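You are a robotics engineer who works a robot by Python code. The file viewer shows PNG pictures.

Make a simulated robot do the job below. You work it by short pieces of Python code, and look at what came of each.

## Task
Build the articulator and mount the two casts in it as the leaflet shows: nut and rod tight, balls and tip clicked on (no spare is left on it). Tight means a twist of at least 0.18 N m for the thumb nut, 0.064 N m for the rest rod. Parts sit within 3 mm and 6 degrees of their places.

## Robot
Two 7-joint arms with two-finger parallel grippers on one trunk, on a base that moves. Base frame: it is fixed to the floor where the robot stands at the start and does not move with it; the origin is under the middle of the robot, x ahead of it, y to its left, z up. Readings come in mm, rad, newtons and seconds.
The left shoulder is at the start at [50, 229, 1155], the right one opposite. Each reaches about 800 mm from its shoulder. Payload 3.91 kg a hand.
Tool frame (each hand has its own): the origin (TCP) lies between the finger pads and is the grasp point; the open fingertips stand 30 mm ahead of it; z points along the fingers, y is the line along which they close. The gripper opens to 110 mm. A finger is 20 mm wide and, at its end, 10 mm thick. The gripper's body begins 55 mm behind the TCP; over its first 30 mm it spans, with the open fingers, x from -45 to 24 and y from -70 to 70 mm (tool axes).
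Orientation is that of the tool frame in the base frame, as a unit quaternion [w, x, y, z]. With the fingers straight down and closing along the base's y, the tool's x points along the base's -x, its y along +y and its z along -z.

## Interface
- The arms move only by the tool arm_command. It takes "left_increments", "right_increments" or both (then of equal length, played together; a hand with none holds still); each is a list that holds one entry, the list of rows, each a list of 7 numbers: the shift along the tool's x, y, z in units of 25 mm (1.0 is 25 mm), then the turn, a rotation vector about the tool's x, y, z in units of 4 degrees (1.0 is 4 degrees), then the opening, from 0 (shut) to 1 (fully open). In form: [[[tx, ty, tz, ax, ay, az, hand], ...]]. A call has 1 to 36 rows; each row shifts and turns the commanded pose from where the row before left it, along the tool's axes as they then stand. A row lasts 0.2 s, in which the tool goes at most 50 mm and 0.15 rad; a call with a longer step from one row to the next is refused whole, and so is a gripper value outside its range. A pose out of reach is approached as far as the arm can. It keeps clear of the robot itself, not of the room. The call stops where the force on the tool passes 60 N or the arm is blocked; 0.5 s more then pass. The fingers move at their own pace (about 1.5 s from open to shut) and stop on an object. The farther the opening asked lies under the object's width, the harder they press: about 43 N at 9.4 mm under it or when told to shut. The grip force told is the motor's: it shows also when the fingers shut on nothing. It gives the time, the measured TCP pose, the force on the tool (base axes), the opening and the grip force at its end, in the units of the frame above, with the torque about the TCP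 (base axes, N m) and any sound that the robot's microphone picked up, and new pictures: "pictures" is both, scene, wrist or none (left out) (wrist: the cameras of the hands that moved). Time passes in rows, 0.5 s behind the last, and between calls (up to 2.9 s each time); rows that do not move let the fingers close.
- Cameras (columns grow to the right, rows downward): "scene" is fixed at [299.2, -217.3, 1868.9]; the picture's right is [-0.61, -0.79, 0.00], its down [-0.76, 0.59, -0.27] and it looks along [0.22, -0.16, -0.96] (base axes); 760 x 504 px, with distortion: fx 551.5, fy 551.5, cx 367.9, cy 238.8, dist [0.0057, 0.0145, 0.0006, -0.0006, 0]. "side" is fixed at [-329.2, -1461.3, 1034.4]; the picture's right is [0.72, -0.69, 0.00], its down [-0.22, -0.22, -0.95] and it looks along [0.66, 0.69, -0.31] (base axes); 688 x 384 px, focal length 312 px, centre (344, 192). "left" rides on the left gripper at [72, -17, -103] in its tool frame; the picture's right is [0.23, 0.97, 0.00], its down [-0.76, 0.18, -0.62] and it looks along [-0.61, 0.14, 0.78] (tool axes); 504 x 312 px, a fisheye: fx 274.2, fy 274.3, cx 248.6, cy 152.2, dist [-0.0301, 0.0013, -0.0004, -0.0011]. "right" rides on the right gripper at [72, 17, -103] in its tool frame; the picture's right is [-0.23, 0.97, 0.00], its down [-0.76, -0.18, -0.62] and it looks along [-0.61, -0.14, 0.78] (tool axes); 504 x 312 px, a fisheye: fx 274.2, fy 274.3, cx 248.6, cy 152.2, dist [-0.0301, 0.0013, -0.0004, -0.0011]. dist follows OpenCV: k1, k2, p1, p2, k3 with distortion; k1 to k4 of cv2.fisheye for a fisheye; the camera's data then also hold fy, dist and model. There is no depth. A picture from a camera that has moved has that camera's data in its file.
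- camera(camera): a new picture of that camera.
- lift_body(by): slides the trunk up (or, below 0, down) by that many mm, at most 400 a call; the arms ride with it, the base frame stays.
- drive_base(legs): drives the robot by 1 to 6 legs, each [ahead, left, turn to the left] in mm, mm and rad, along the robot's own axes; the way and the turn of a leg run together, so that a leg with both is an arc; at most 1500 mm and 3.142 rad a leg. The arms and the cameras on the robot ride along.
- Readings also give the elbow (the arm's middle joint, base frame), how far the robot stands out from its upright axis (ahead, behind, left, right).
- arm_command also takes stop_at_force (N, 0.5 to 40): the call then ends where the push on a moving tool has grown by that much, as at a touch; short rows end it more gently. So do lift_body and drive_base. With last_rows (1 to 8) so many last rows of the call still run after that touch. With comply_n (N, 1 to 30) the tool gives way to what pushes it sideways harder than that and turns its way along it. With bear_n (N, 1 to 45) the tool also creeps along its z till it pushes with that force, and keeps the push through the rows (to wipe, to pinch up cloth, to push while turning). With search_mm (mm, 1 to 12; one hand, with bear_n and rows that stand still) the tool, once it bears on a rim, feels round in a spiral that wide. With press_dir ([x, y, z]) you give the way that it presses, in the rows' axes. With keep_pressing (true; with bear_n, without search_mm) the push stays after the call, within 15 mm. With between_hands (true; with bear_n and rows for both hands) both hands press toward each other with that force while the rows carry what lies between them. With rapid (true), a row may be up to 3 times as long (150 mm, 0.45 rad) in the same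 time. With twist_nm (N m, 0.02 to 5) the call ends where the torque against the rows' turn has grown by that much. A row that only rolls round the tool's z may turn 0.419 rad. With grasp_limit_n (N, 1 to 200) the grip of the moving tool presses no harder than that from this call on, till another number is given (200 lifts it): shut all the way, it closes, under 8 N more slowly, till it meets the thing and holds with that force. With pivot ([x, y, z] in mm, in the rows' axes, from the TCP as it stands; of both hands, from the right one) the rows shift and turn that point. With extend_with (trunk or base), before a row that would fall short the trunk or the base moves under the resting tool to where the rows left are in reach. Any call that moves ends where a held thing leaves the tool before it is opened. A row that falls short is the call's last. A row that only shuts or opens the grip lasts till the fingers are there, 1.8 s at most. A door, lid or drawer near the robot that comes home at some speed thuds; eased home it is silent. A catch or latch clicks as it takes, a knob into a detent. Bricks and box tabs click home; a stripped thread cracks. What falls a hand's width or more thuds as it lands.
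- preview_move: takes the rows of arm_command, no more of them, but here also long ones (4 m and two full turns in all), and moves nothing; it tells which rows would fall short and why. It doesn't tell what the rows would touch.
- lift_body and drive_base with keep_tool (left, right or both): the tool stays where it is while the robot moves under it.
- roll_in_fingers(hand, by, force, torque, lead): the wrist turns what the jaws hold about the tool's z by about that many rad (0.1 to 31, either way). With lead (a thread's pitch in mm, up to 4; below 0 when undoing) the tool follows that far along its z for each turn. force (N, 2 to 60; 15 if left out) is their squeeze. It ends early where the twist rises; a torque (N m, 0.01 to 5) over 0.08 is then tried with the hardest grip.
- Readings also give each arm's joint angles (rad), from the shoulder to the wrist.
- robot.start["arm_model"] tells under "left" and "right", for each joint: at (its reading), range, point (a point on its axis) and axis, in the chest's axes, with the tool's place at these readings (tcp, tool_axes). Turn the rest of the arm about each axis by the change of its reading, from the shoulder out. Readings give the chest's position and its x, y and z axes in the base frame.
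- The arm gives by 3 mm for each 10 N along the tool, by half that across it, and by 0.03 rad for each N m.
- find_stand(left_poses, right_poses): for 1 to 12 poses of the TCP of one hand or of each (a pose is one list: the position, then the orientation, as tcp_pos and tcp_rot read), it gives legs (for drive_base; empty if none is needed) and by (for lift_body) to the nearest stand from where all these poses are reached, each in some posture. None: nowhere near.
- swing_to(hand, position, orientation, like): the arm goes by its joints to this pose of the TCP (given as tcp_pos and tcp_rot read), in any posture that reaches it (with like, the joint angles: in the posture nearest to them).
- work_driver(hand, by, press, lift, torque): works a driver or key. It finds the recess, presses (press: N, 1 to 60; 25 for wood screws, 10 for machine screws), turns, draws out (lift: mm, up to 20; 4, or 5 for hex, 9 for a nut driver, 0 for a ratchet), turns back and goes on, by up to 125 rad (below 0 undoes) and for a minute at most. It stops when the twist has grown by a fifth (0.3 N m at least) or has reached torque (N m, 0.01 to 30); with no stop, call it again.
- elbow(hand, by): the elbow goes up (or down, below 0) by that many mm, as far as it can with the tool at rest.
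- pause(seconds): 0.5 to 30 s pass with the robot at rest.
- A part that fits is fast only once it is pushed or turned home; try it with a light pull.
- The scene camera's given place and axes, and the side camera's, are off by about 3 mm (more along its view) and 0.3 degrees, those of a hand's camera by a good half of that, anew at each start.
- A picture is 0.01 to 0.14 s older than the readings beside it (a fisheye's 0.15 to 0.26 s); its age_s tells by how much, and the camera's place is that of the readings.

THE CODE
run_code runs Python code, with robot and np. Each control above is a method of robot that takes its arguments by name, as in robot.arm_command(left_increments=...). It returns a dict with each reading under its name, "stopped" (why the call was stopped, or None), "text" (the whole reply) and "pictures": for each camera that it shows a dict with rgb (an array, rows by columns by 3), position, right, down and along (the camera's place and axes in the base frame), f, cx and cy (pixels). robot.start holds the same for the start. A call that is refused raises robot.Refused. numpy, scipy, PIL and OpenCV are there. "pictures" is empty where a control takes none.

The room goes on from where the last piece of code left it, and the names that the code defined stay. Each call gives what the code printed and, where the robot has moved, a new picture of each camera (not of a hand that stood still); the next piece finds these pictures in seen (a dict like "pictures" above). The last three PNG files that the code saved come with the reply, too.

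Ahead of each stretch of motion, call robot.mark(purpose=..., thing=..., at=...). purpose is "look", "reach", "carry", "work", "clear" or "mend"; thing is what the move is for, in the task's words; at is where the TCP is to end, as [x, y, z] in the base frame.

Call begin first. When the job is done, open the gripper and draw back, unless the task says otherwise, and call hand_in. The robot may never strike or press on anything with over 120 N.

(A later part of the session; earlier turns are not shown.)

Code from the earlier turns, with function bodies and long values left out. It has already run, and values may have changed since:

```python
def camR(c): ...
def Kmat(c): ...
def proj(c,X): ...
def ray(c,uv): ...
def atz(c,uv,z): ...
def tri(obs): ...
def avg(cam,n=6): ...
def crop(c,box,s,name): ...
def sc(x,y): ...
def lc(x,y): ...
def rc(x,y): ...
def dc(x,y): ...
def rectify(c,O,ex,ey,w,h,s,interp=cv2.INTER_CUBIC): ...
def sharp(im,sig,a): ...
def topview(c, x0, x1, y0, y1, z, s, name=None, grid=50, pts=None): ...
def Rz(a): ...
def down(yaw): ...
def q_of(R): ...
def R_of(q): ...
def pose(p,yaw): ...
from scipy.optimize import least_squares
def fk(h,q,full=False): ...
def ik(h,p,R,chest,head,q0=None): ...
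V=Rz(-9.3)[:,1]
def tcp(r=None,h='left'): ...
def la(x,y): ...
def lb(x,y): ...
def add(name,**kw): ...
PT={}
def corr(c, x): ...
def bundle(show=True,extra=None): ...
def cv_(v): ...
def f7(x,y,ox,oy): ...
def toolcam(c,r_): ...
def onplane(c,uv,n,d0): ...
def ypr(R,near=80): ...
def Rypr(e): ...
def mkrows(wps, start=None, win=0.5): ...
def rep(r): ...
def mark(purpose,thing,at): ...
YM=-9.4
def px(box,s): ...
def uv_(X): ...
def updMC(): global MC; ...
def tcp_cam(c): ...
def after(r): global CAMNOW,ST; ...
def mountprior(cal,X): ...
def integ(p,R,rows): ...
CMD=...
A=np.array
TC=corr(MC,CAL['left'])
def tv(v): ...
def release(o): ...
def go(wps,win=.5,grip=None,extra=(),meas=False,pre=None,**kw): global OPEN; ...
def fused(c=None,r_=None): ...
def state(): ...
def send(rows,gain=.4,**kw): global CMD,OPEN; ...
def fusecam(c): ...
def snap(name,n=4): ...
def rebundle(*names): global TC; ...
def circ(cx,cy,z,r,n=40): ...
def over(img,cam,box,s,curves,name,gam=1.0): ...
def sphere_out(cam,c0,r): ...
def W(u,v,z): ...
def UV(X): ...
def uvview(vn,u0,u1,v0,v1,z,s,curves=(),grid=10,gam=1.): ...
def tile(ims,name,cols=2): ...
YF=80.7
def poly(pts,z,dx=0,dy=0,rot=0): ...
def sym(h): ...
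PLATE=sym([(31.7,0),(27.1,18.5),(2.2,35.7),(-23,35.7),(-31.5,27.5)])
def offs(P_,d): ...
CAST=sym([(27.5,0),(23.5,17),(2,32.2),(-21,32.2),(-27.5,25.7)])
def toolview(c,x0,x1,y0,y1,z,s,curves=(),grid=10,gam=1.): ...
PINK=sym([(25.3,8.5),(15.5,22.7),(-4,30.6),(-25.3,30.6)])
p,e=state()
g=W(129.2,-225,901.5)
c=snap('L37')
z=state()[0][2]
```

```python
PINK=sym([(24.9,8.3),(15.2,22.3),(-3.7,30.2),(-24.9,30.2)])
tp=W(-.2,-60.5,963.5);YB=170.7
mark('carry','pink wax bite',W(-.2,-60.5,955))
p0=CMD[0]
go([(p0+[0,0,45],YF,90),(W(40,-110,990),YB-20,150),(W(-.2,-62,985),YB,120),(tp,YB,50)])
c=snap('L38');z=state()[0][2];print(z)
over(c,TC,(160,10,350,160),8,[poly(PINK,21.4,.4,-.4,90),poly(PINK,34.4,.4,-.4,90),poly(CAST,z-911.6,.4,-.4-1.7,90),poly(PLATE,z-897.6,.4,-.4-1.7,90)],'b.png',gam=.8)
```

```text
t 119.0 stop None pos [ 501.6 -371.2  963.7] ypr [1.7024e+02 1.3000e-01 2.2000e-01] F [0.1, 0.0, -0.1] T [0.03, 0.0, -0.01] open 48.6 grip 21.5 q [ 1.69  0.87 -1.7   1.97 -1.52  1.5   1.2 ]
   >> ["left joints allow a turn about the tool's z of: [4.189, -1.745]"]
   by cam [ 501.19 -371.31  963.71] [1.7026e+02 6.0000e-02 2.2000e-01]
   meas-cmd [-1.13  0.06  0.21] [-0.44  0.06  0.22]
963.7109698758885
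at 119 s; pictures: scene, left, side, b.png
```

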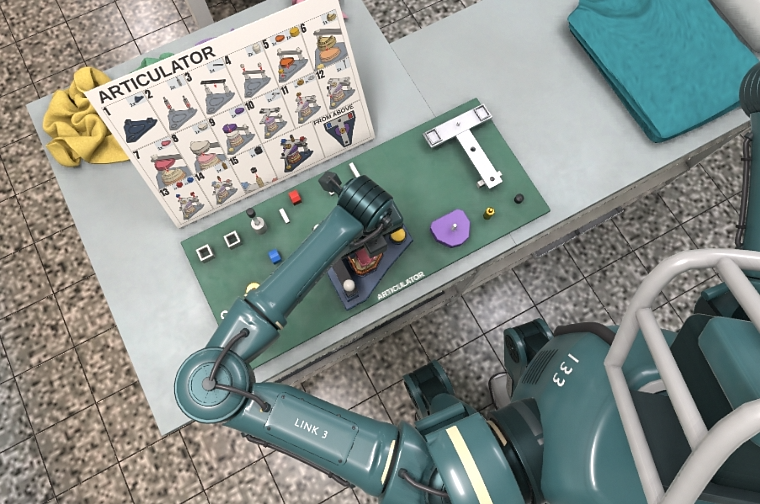

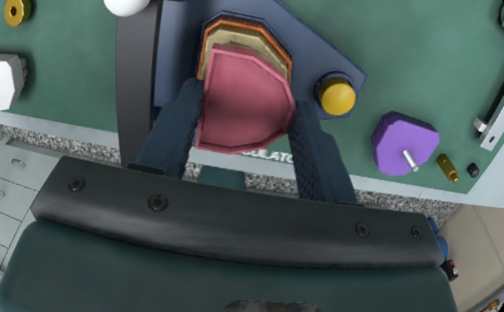

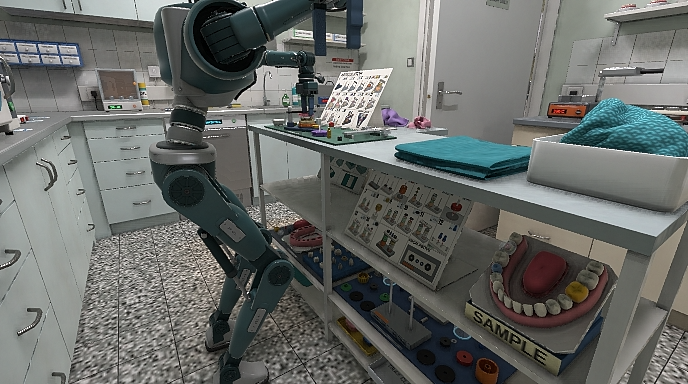

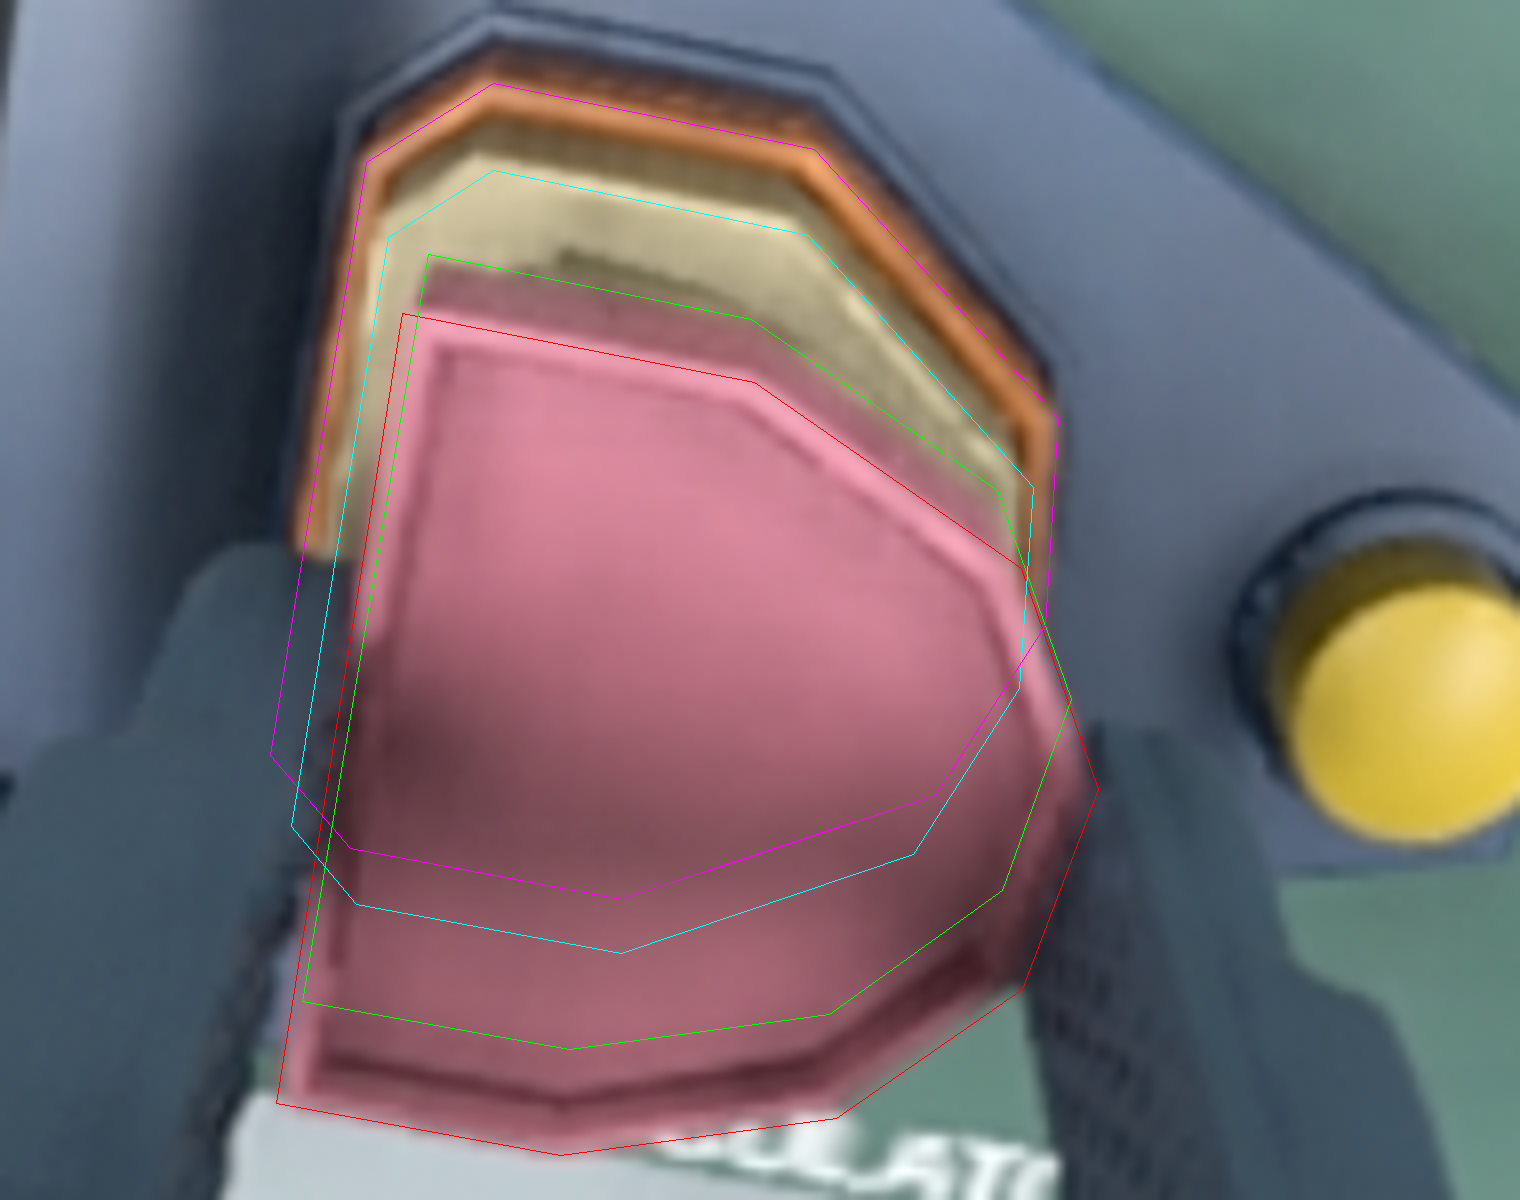

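```python
p,e=state();p=p+tv([1.1,-1.1,0]);e=A([YB,0,0])
go([(A([p[0],p[1],960.5]),e,8),(A([p[0],p[1],949]),e,12)],meas=True,stop_at_force=4)
c=snap('L39');z=state()[0][2];print(z)
over(c,TC,(160,10,350,160),8,[poly(PINK,21.4,.4,-.4,90),poly(PINK,34.4,.4,-.4,90),poly(CAST,z-911.6,.4,-.4-1.7,90),poly(PLATE,z-897.6,.4,-.4-1.7,90)],'b.png',gam=.8)
```

```text
t 121.3 stop stopped in row 9 (left hand): the force on the tool changed by as much as was asked; the commanded pose now lies on the row's line, as far along as the tool got pos [ 504.7 -370.5  954.4] ypr [ 1.7071e+02  3.4000e-01 -3.0000e-02] F [-0.1, 0.4, 0.1] T [0.03, -0.02, -0.01] open 48.6 grip 20.6 q [ 1.67  0.87 -1.7   1.97 -1.54  1.49  1.2 ]
   >> ["left joints allow a turn about the tool's z of: [4.189, -1.745]", "stopped in row 9 (left hand): the force on the tool changed by as much as was asked; the commanded pose now lies on the row's line, as far along as the tool got"]
   by cam [ 503.84 -369.74  954.96] [1.708e+02 3.000e-01 4.000e-02]
954.963448531944
at 121 s; pictures: scene, left, side, b.png
```

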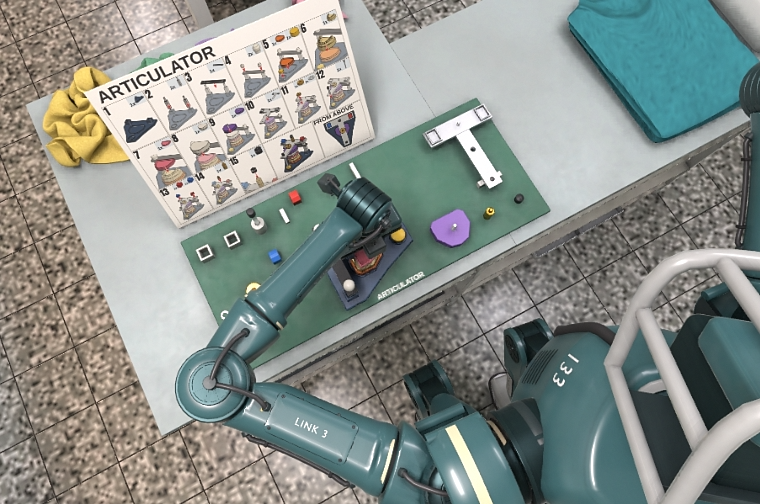

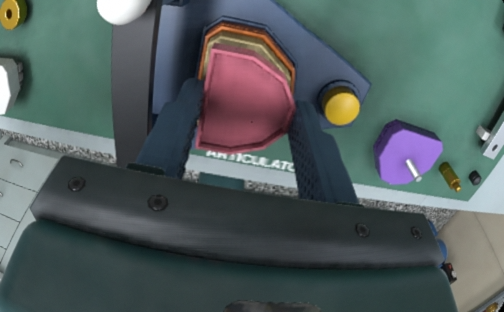

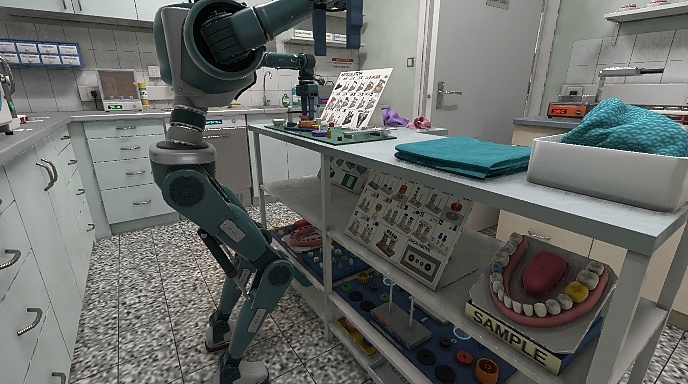

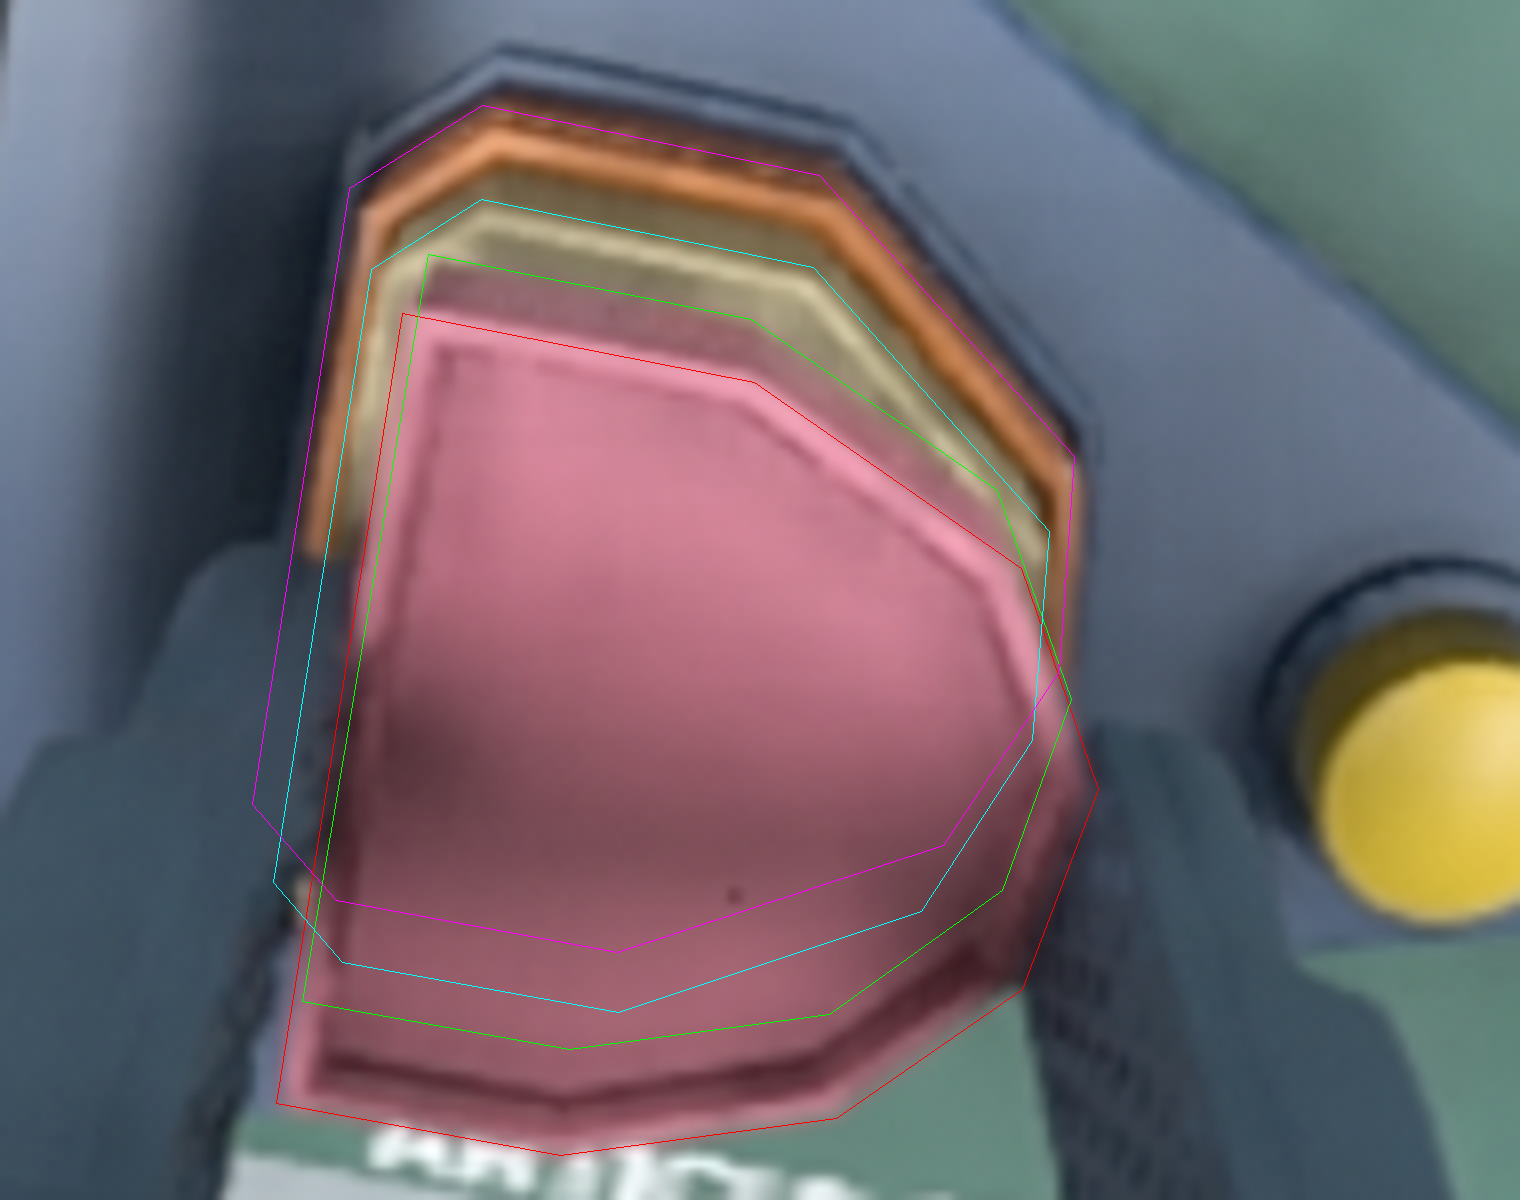

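```python
pinkC=UV(state()[0]+tv([.4,-.4,0]))[0];print(pinkC)
p,e=state()
mark('clear','pink wax bite',p+[0,0,45])
go([(p+[0,0,45],YB,100)],pre=57)
c=snap('L40');crop(c,(150,0,350,160),7,'a.png')
k=px((150,0),6);P_=UV(atz(cv_('L32'),[k(1122,594),k(1088,527),k(1172,320),k(1397,174)],899.5));print(P_.round(1),UV([PT['ucA'],PT['ucD'],PT['ucF'],PT['ucB']]).round(1))
g=W(-25.5,176.8,914.5)
mark('reach','upper cast',g)
go([(W(0,-50,1022),YB-14,120),(W(-10,60,1020),70,180,80),(g+[0,0,50],-11,150),(g,-11,70)],grip=0,grasp_limit_n=40)
c=snap('L41');z=state()[0][2]
over(c,TC,(160,20,350,170),8,[poly(CAST,z-899.5,10)],'b.png',gam=1)
```

```text
[  1.42872657 -58.24292979 954.96526398]
t 123.1 stop None pos [ 503.1 -371.6 1000.2] ypr [ 1.7094e+02 -1.3000e-01 -2.2000e-01] F [-0.6, 0.6, 0.1] T [-0.02, -0.01, 0.01] open 56.9 grip 0.1 q [ 1.74  0.86 -1.65  1.96 -1.45  1.58  1.2 ]
   >> ["left joints allow a turn about the tool's z of: [4.189, -1.745]"]
   by cam [ 502.19 -371.46 1000.05] [ 1.709e+02 -1.100e-01 -2.300e-01]
   meas-cmd [-1.65 -1.72  0.09] [ 0.2  -0.11 -0.23]
[[ -9.4 150.8 899.5]
 [-15.4 144.5 899.5]
 [-38.2 144.7 899.5]
 [-59.9 161.1 899.5]] [[ -9.3 150.2 898.8]
 [ -8.2 202.2 900. ]
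 [-63.5 176.7 899.8]
 [-15.3 144.5 899.2]]
t 130.2 stop None pos [ 515.3 -133.2  913.6] ypr [-11.02   0.24   0.09] F [-0.2, 0.0, 0.3] T [-0.03, -0.02, -0.02] open 63.2 grip 43.5 q [ 1.44  1.5  -1.58  1.93 -1.63  1.44 -2.62]
   >> ["left joints allow a turn about the tool's z of: [0.349, -5.585]"]
   by cam [ 515.22 -133.13  914.37] [-10.96   0.25   0.15]
   meas-cmd [-0.48 -0.03 -0.13] [0.04 0.25 0.15]
at 130 s; pictures: scene, left, side, a.png, b.png
```

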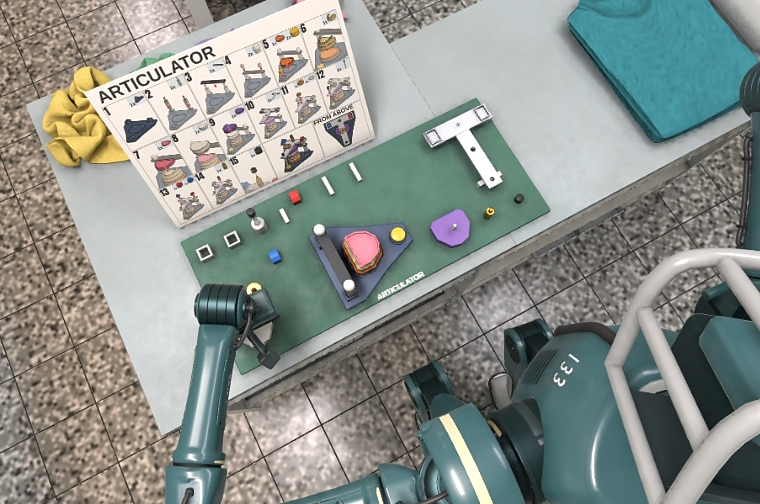

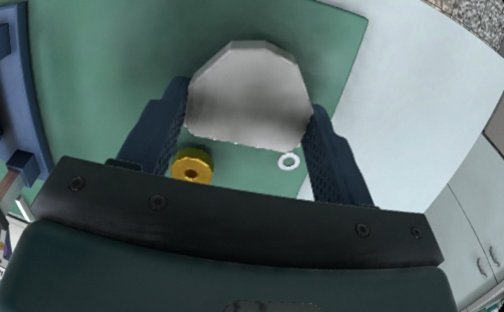

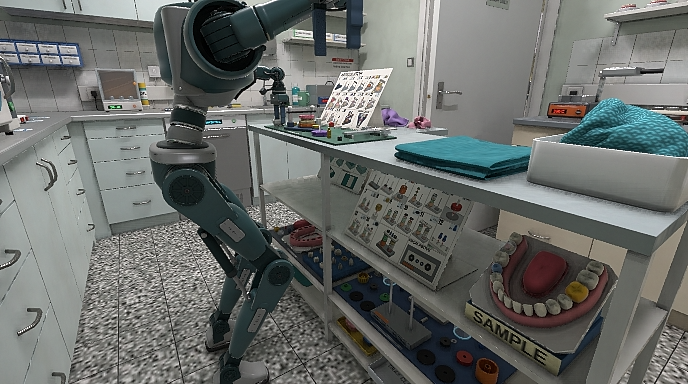

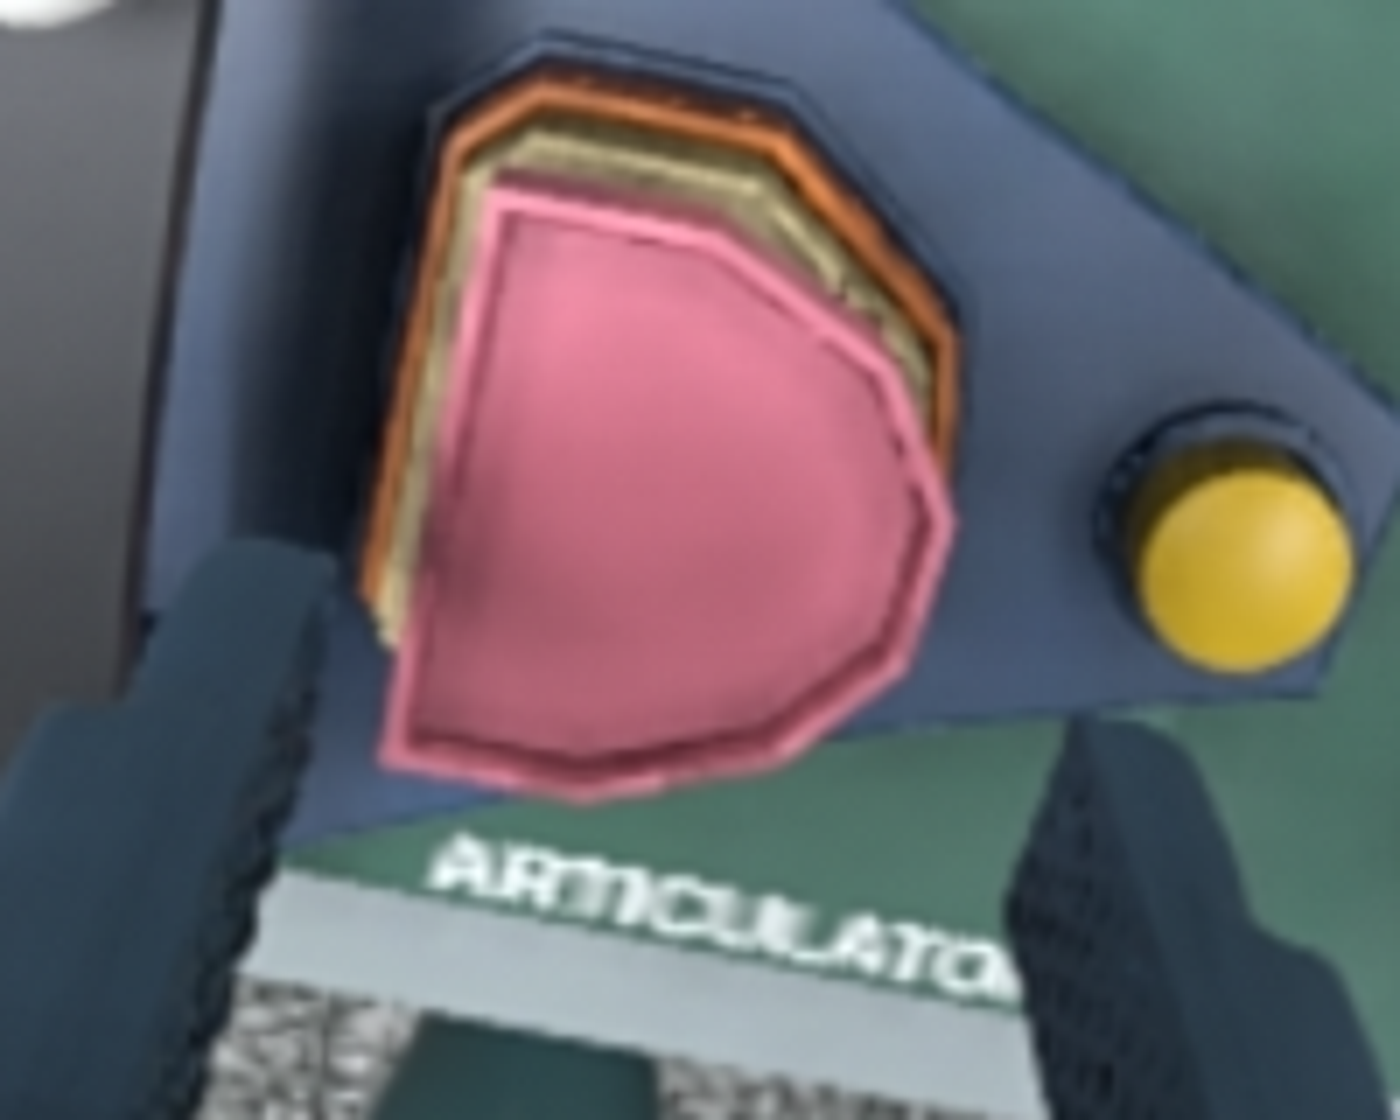

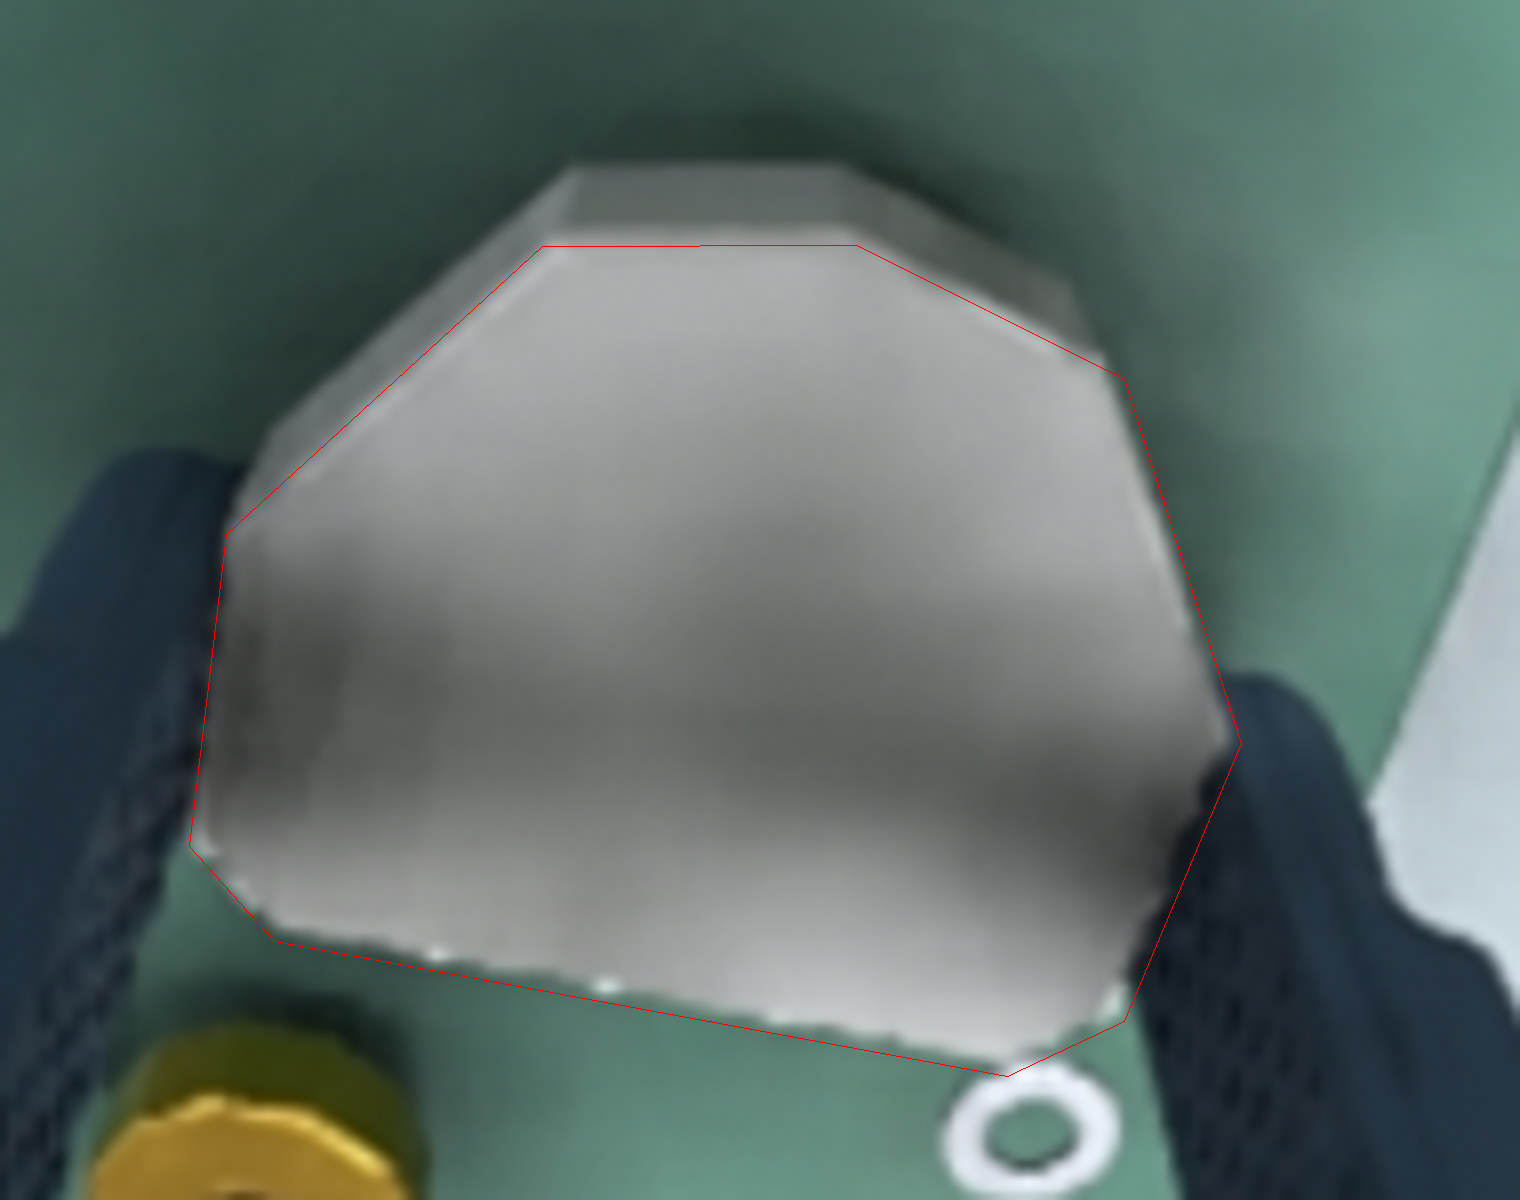

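```python
k=px((150,0),7)
def fitpoly(model,idx,pts):
    # model points (front=+x, y) -> in UV: front=-v, y=-u ; returns centre u,v and turn
    M=A(model)[idx];Q=pts[:,:2]
    def f(x): P_=M@Rz(x[2])[:2,:2].T;return (np.c_[-P_[:,1]+x[0],-P_[:,0]+x[1]]-Q).ravel()
    s=least_squares(f,[0,-58,0]);return s.x.round(2),np.abs(s.fun).max().round(2)
print(PINK,PLATE)
pk=UV(atz(cv_('L40'),[k(487,185),k(380,768),k(956,522),k(905,670),k(718,228),k(590,804)],933.6));print(pk.round(1),fitpoly(PINK,[4,3,7,0,5,2],pk))
pl=UV(atz(cv_('L40'),[k(540,82),k(447,150),k(780,132),k(955,338)],897.6));print(pl.round(1),fitpoly(PLATE,[6,5,7,8],pl))
tp=W(.6,-57.8+10.9,985)
mark('carry','upper cast',W(.6,-47,976))
p0=CMD[0]
go([(p0+[0,0,40],-11,90),(W(-18,110,1032),20,150),(W(.6,-47,1032),YF,140),(tp+[0,0,18],YF,110),(tp,YF,45)])
c=snap('L42');z=state()[0][2];print(z)
over(c,TC,(160,0,350,160),8,[poly(CAST,15,10.9,-.3),poly(PINK,z-933.6,12.6,-.3),poly(CAST,z-911.6,10.9,-.3),poly(PLATE,z-897.6,10.9,-.3)],'b.png',gam=.8)
```

```text
[(24.9, 8.3), (15.2, 22.3), (-3.7, 30.2), (-24.9, 30.2), (-24.9, -30.2), (-3.7, -30.2), (15.2, -22.3), (24.9, -8.3)] [(31.7, 0), (27.1, 18.5), (2.2, 35.7), (-23, 35.7), (-31.5, 27.5), (-31.5, -27.5), (-23, -35.7), (2.2, -35.7), (27.1, -18.5)]
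[[ 31.2 -34.6 933.6]
 [-30.9 -35.  933.6]
 [  8.9 -84.3 933.6]
 [ -7.8 -84.  933.6]
 [ 31.6 -55.5 933.6]
 [-30.4 -56.9 933.6]] (array([  0.43, -59.62,  -0.64]), np.float64(1.0))
[[ 35.2 -35.7 897.6]
 [ 25.7 -27.5 897.6]
 [ 35.4 -61.6 897.6]
 [ 17.2 -86.1 897.6]] (array([ -0.94, -59.11,  -0.17]), np.float64(0.72))
t 134.5 stop None pos [ 506.3 -358.4  982.7] ypr [80.67 -0.22  0.26] F [0.2, -0.1, -0.6] T [0.04, 0.03, -0.01] open 63.2 grip 42.7 q [ 1.6   0.91 -1.52  1.97 -1.52  1.64 -0.4 ]
   >> ["left joints allow a turn about the tool's z of: [2.443, -3.316]"]
   by cam [ 506.29 -358.17  983.47] [80.67 -0.15  0.19]
   meas-cmd [ 0.98 -0.09 -1.53] [-0.03 -0.15  0.19]
983.4730468128091
at 135 s; pictures: scene, left, side, b.png
```

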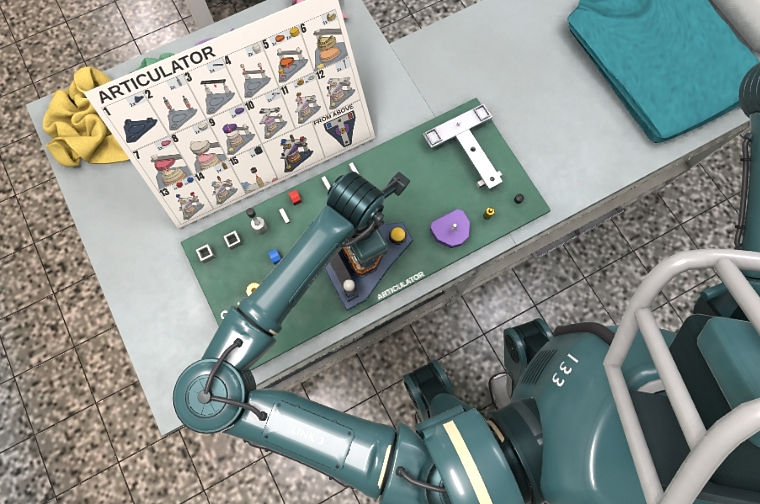

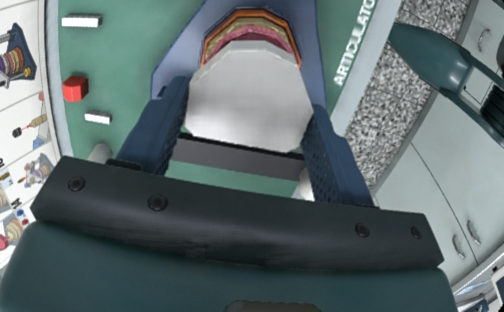

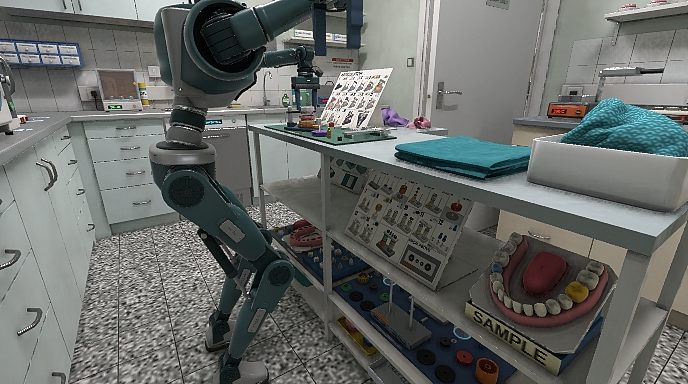

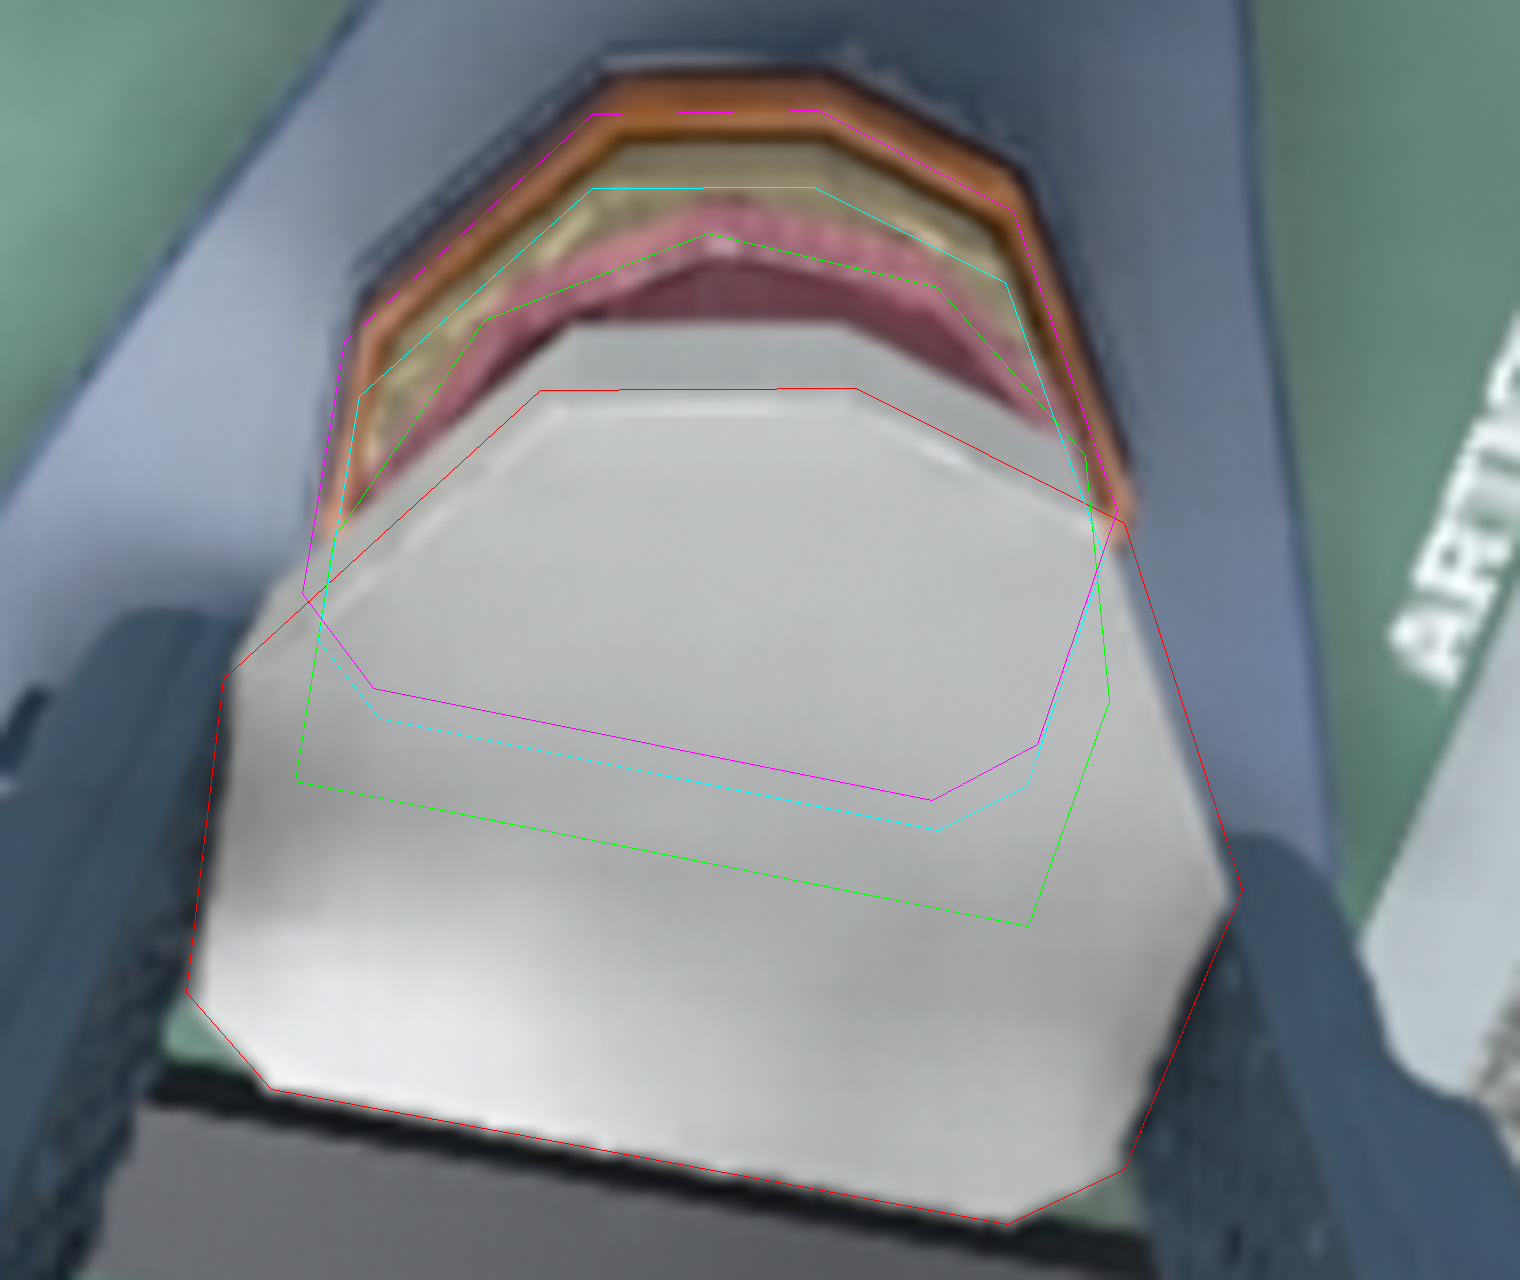

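```python
p,e=state();p=p+tv([.3,.8,0]);e=A([YF,0,0])
go([(A([p[0],p[1],981.5]),e,6),(A([p[0],p[1],970]),e,12)],meas=True,stop_at_force=4)
c=snap('L43');z=state()[0][2];print(z)
over(c,TC,(160,0,350,160),8,[poly(CAST,15,10.9,-.3),poly(PINK,z-933.6,12.6,-.3),poly(CAST,z-911.6,10.9,-.3),poly(PLATE,z-897.6,10.9,-.3)],'b.png',gam=.8)
```

```text
t 137.0 stop stopped in row 10 (left hand): the force on the tool changed by as much as was asked; the commanded pose now lies on the row's line, as far along as the tool got pos [ 505.8 -358.6  974.4] ypr [ 8.067e+01  1.600e-01 -1.000e-02] F [0.9, 0.1, 0.1] T [0.01, 0.02, 0.0] open 63.2 grip 42.8 q [ 1.57  0.91 -1.52  1.98 -1.55  1.61 -0.4 ]
   >> ["left joints allow a turn about the tool's z of: [2.618, -3.316]", "stopped in row 10 (left hand): the force on the tool changed by as much as was asked; the commanded pose now lies on the row's line, as far along as the tool got"]
   by cam [ 504.97 -358.36  974.16] [8.066e+01 1.600e-01 5.000e-02]
974.1594684054614
at 137 s; pictures: scene, left, side, b.png
```

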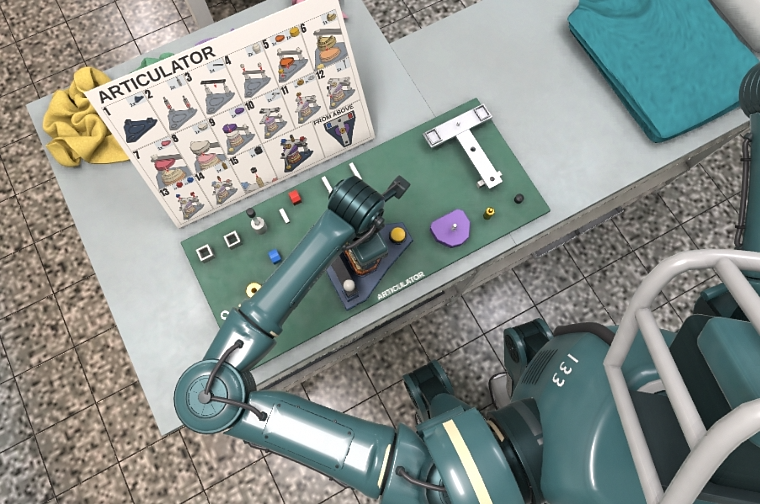

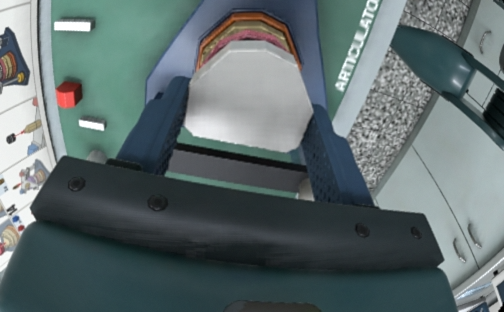

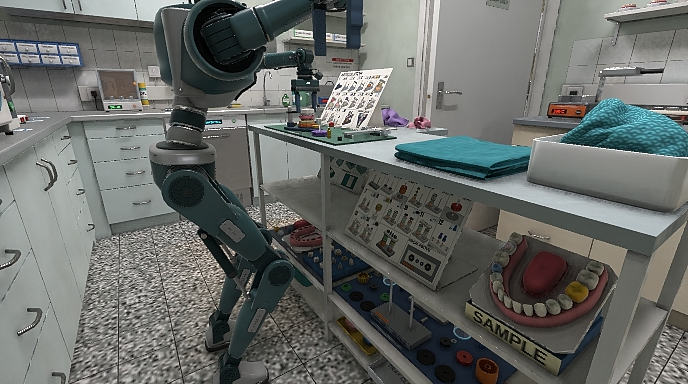

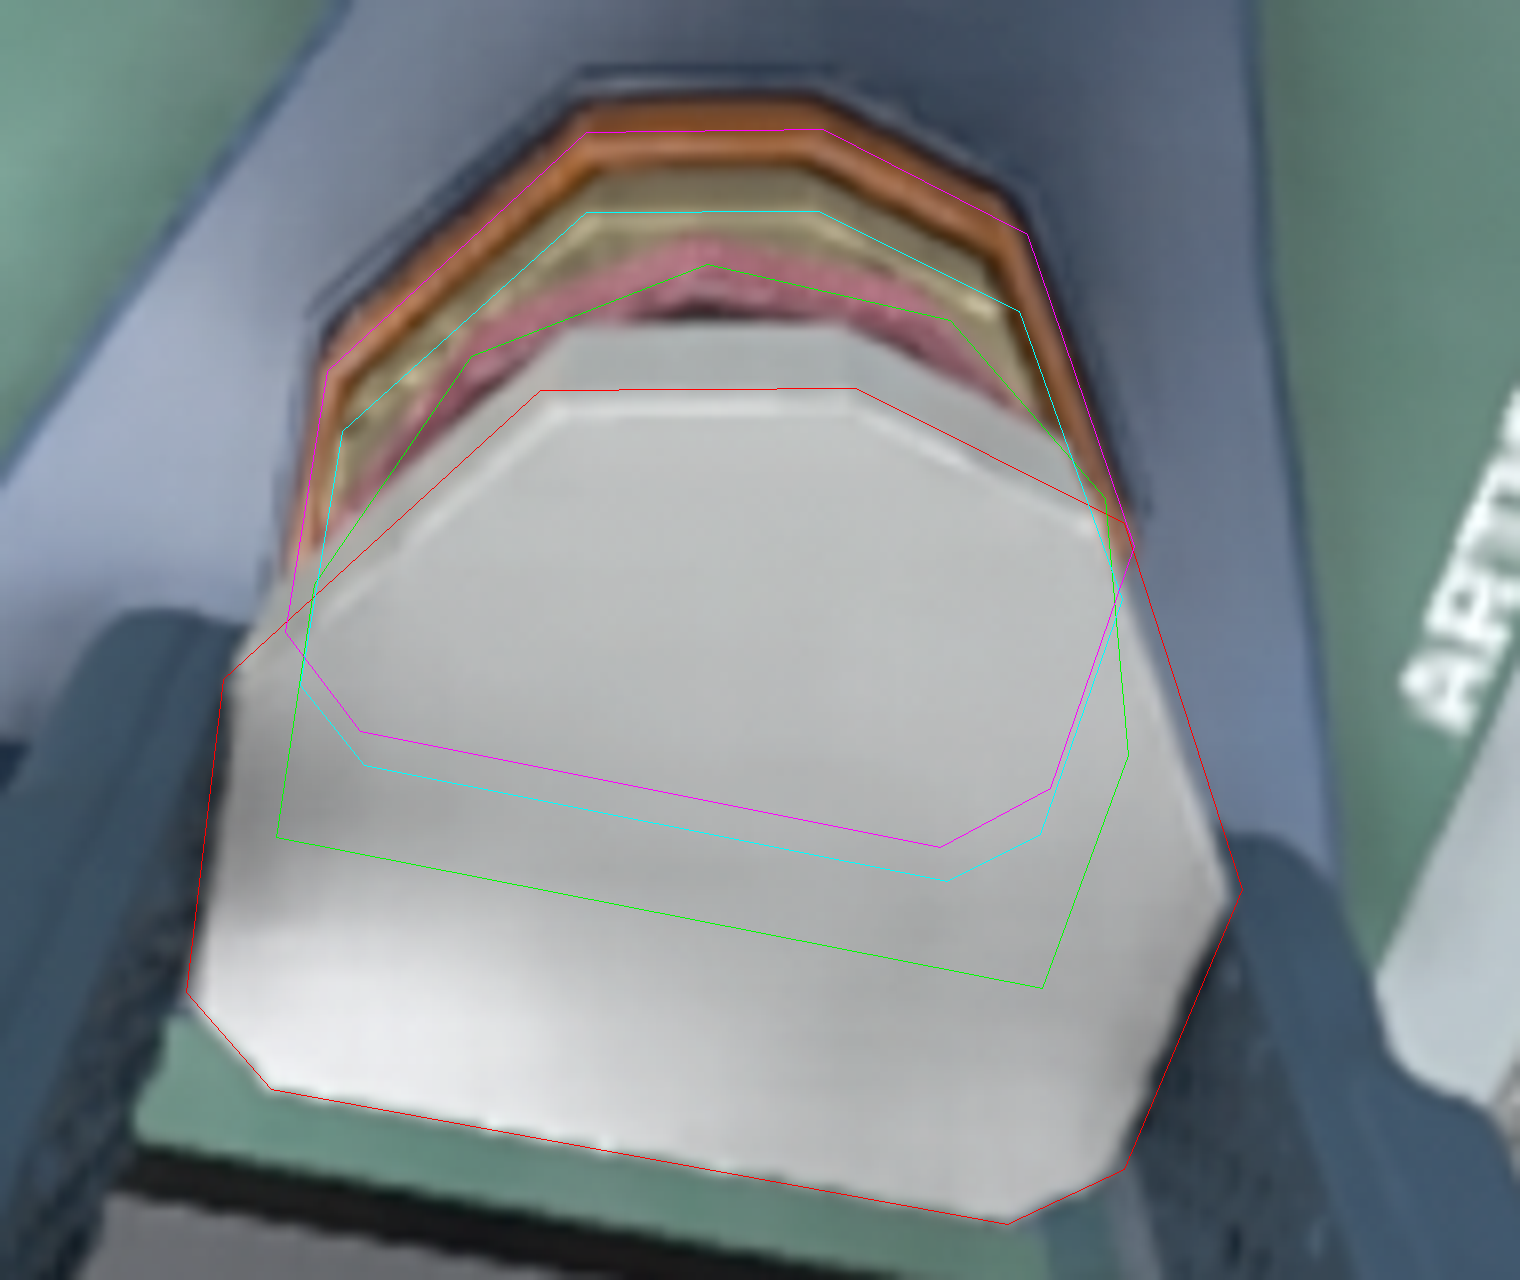

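```python
p,e=state()
mark('clear','upper cast',p+[0,0,42])
go([(p+[0,0,42],YF,100)],pre=78)
c=snap('L44');crop(c,(150,0,350,160),7,'a.png')
g=W(-31,-225,902.5)
mark('reach','purple upper plate',g)
go([(W(-20,-170,1010),25,150,85),(g+[0,0,52],YM,130),(g,YM,70)],grip=0)
c=snap('L45');z=state()[0][2]
over(c,TC,(160,20,350,170),8,[poly(PLATE,z-884,8),circ(7.3,0,z-884,3),circ(7.3,0,z-907.2,3)],'b.png',gam=1)
```

```text
t 138.8 stop None pos [ 505.  -357.9 1015.5] ypr [ 8.067e+01  1.600e-01 -1.000e-02] F [0.1, -0.5, -0.4] T [-0.01, 0.0, 0.02] open 77.9 grip 0.0 q [ 1.64  0.9  -1.47  1.96 -1.47  1.7  -0.4 ]
   >> ["left joints allow a turn about the tool's z of: [2.618, -3.316]"]
   by cam [ 504.82 -357.57 1015.86] [80.69  0.18 -0.  ]
   meas-cmd [-0.15  0.79 -0.3 ] [-0.01  0.18 -0.  ]
t 143.7 stop None pos [ 445.5 -528.7  902.4] ypr [-9.52 -0.09  0.35] F [0.6, 0.1, 0.0] T [0.01, -0.02, 0.0] open 70.4 grip 42.5 q [ 1.46  0.36 -1.61  1.79 -1.69  1.52 -1.61]
   >> ["left joints allow a turn about the tool's z of: [1.396, -4.712]"]
   by cam [ 445.07 -529.6   902.72] [-9.53 -0.04  0.3 ]
   meas-cmd [-0.28 -0.87  0.22] [-0.13 -0.04  0.3 ]
at 144 s; pictures: scene, left, side, a.png, b.png
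```

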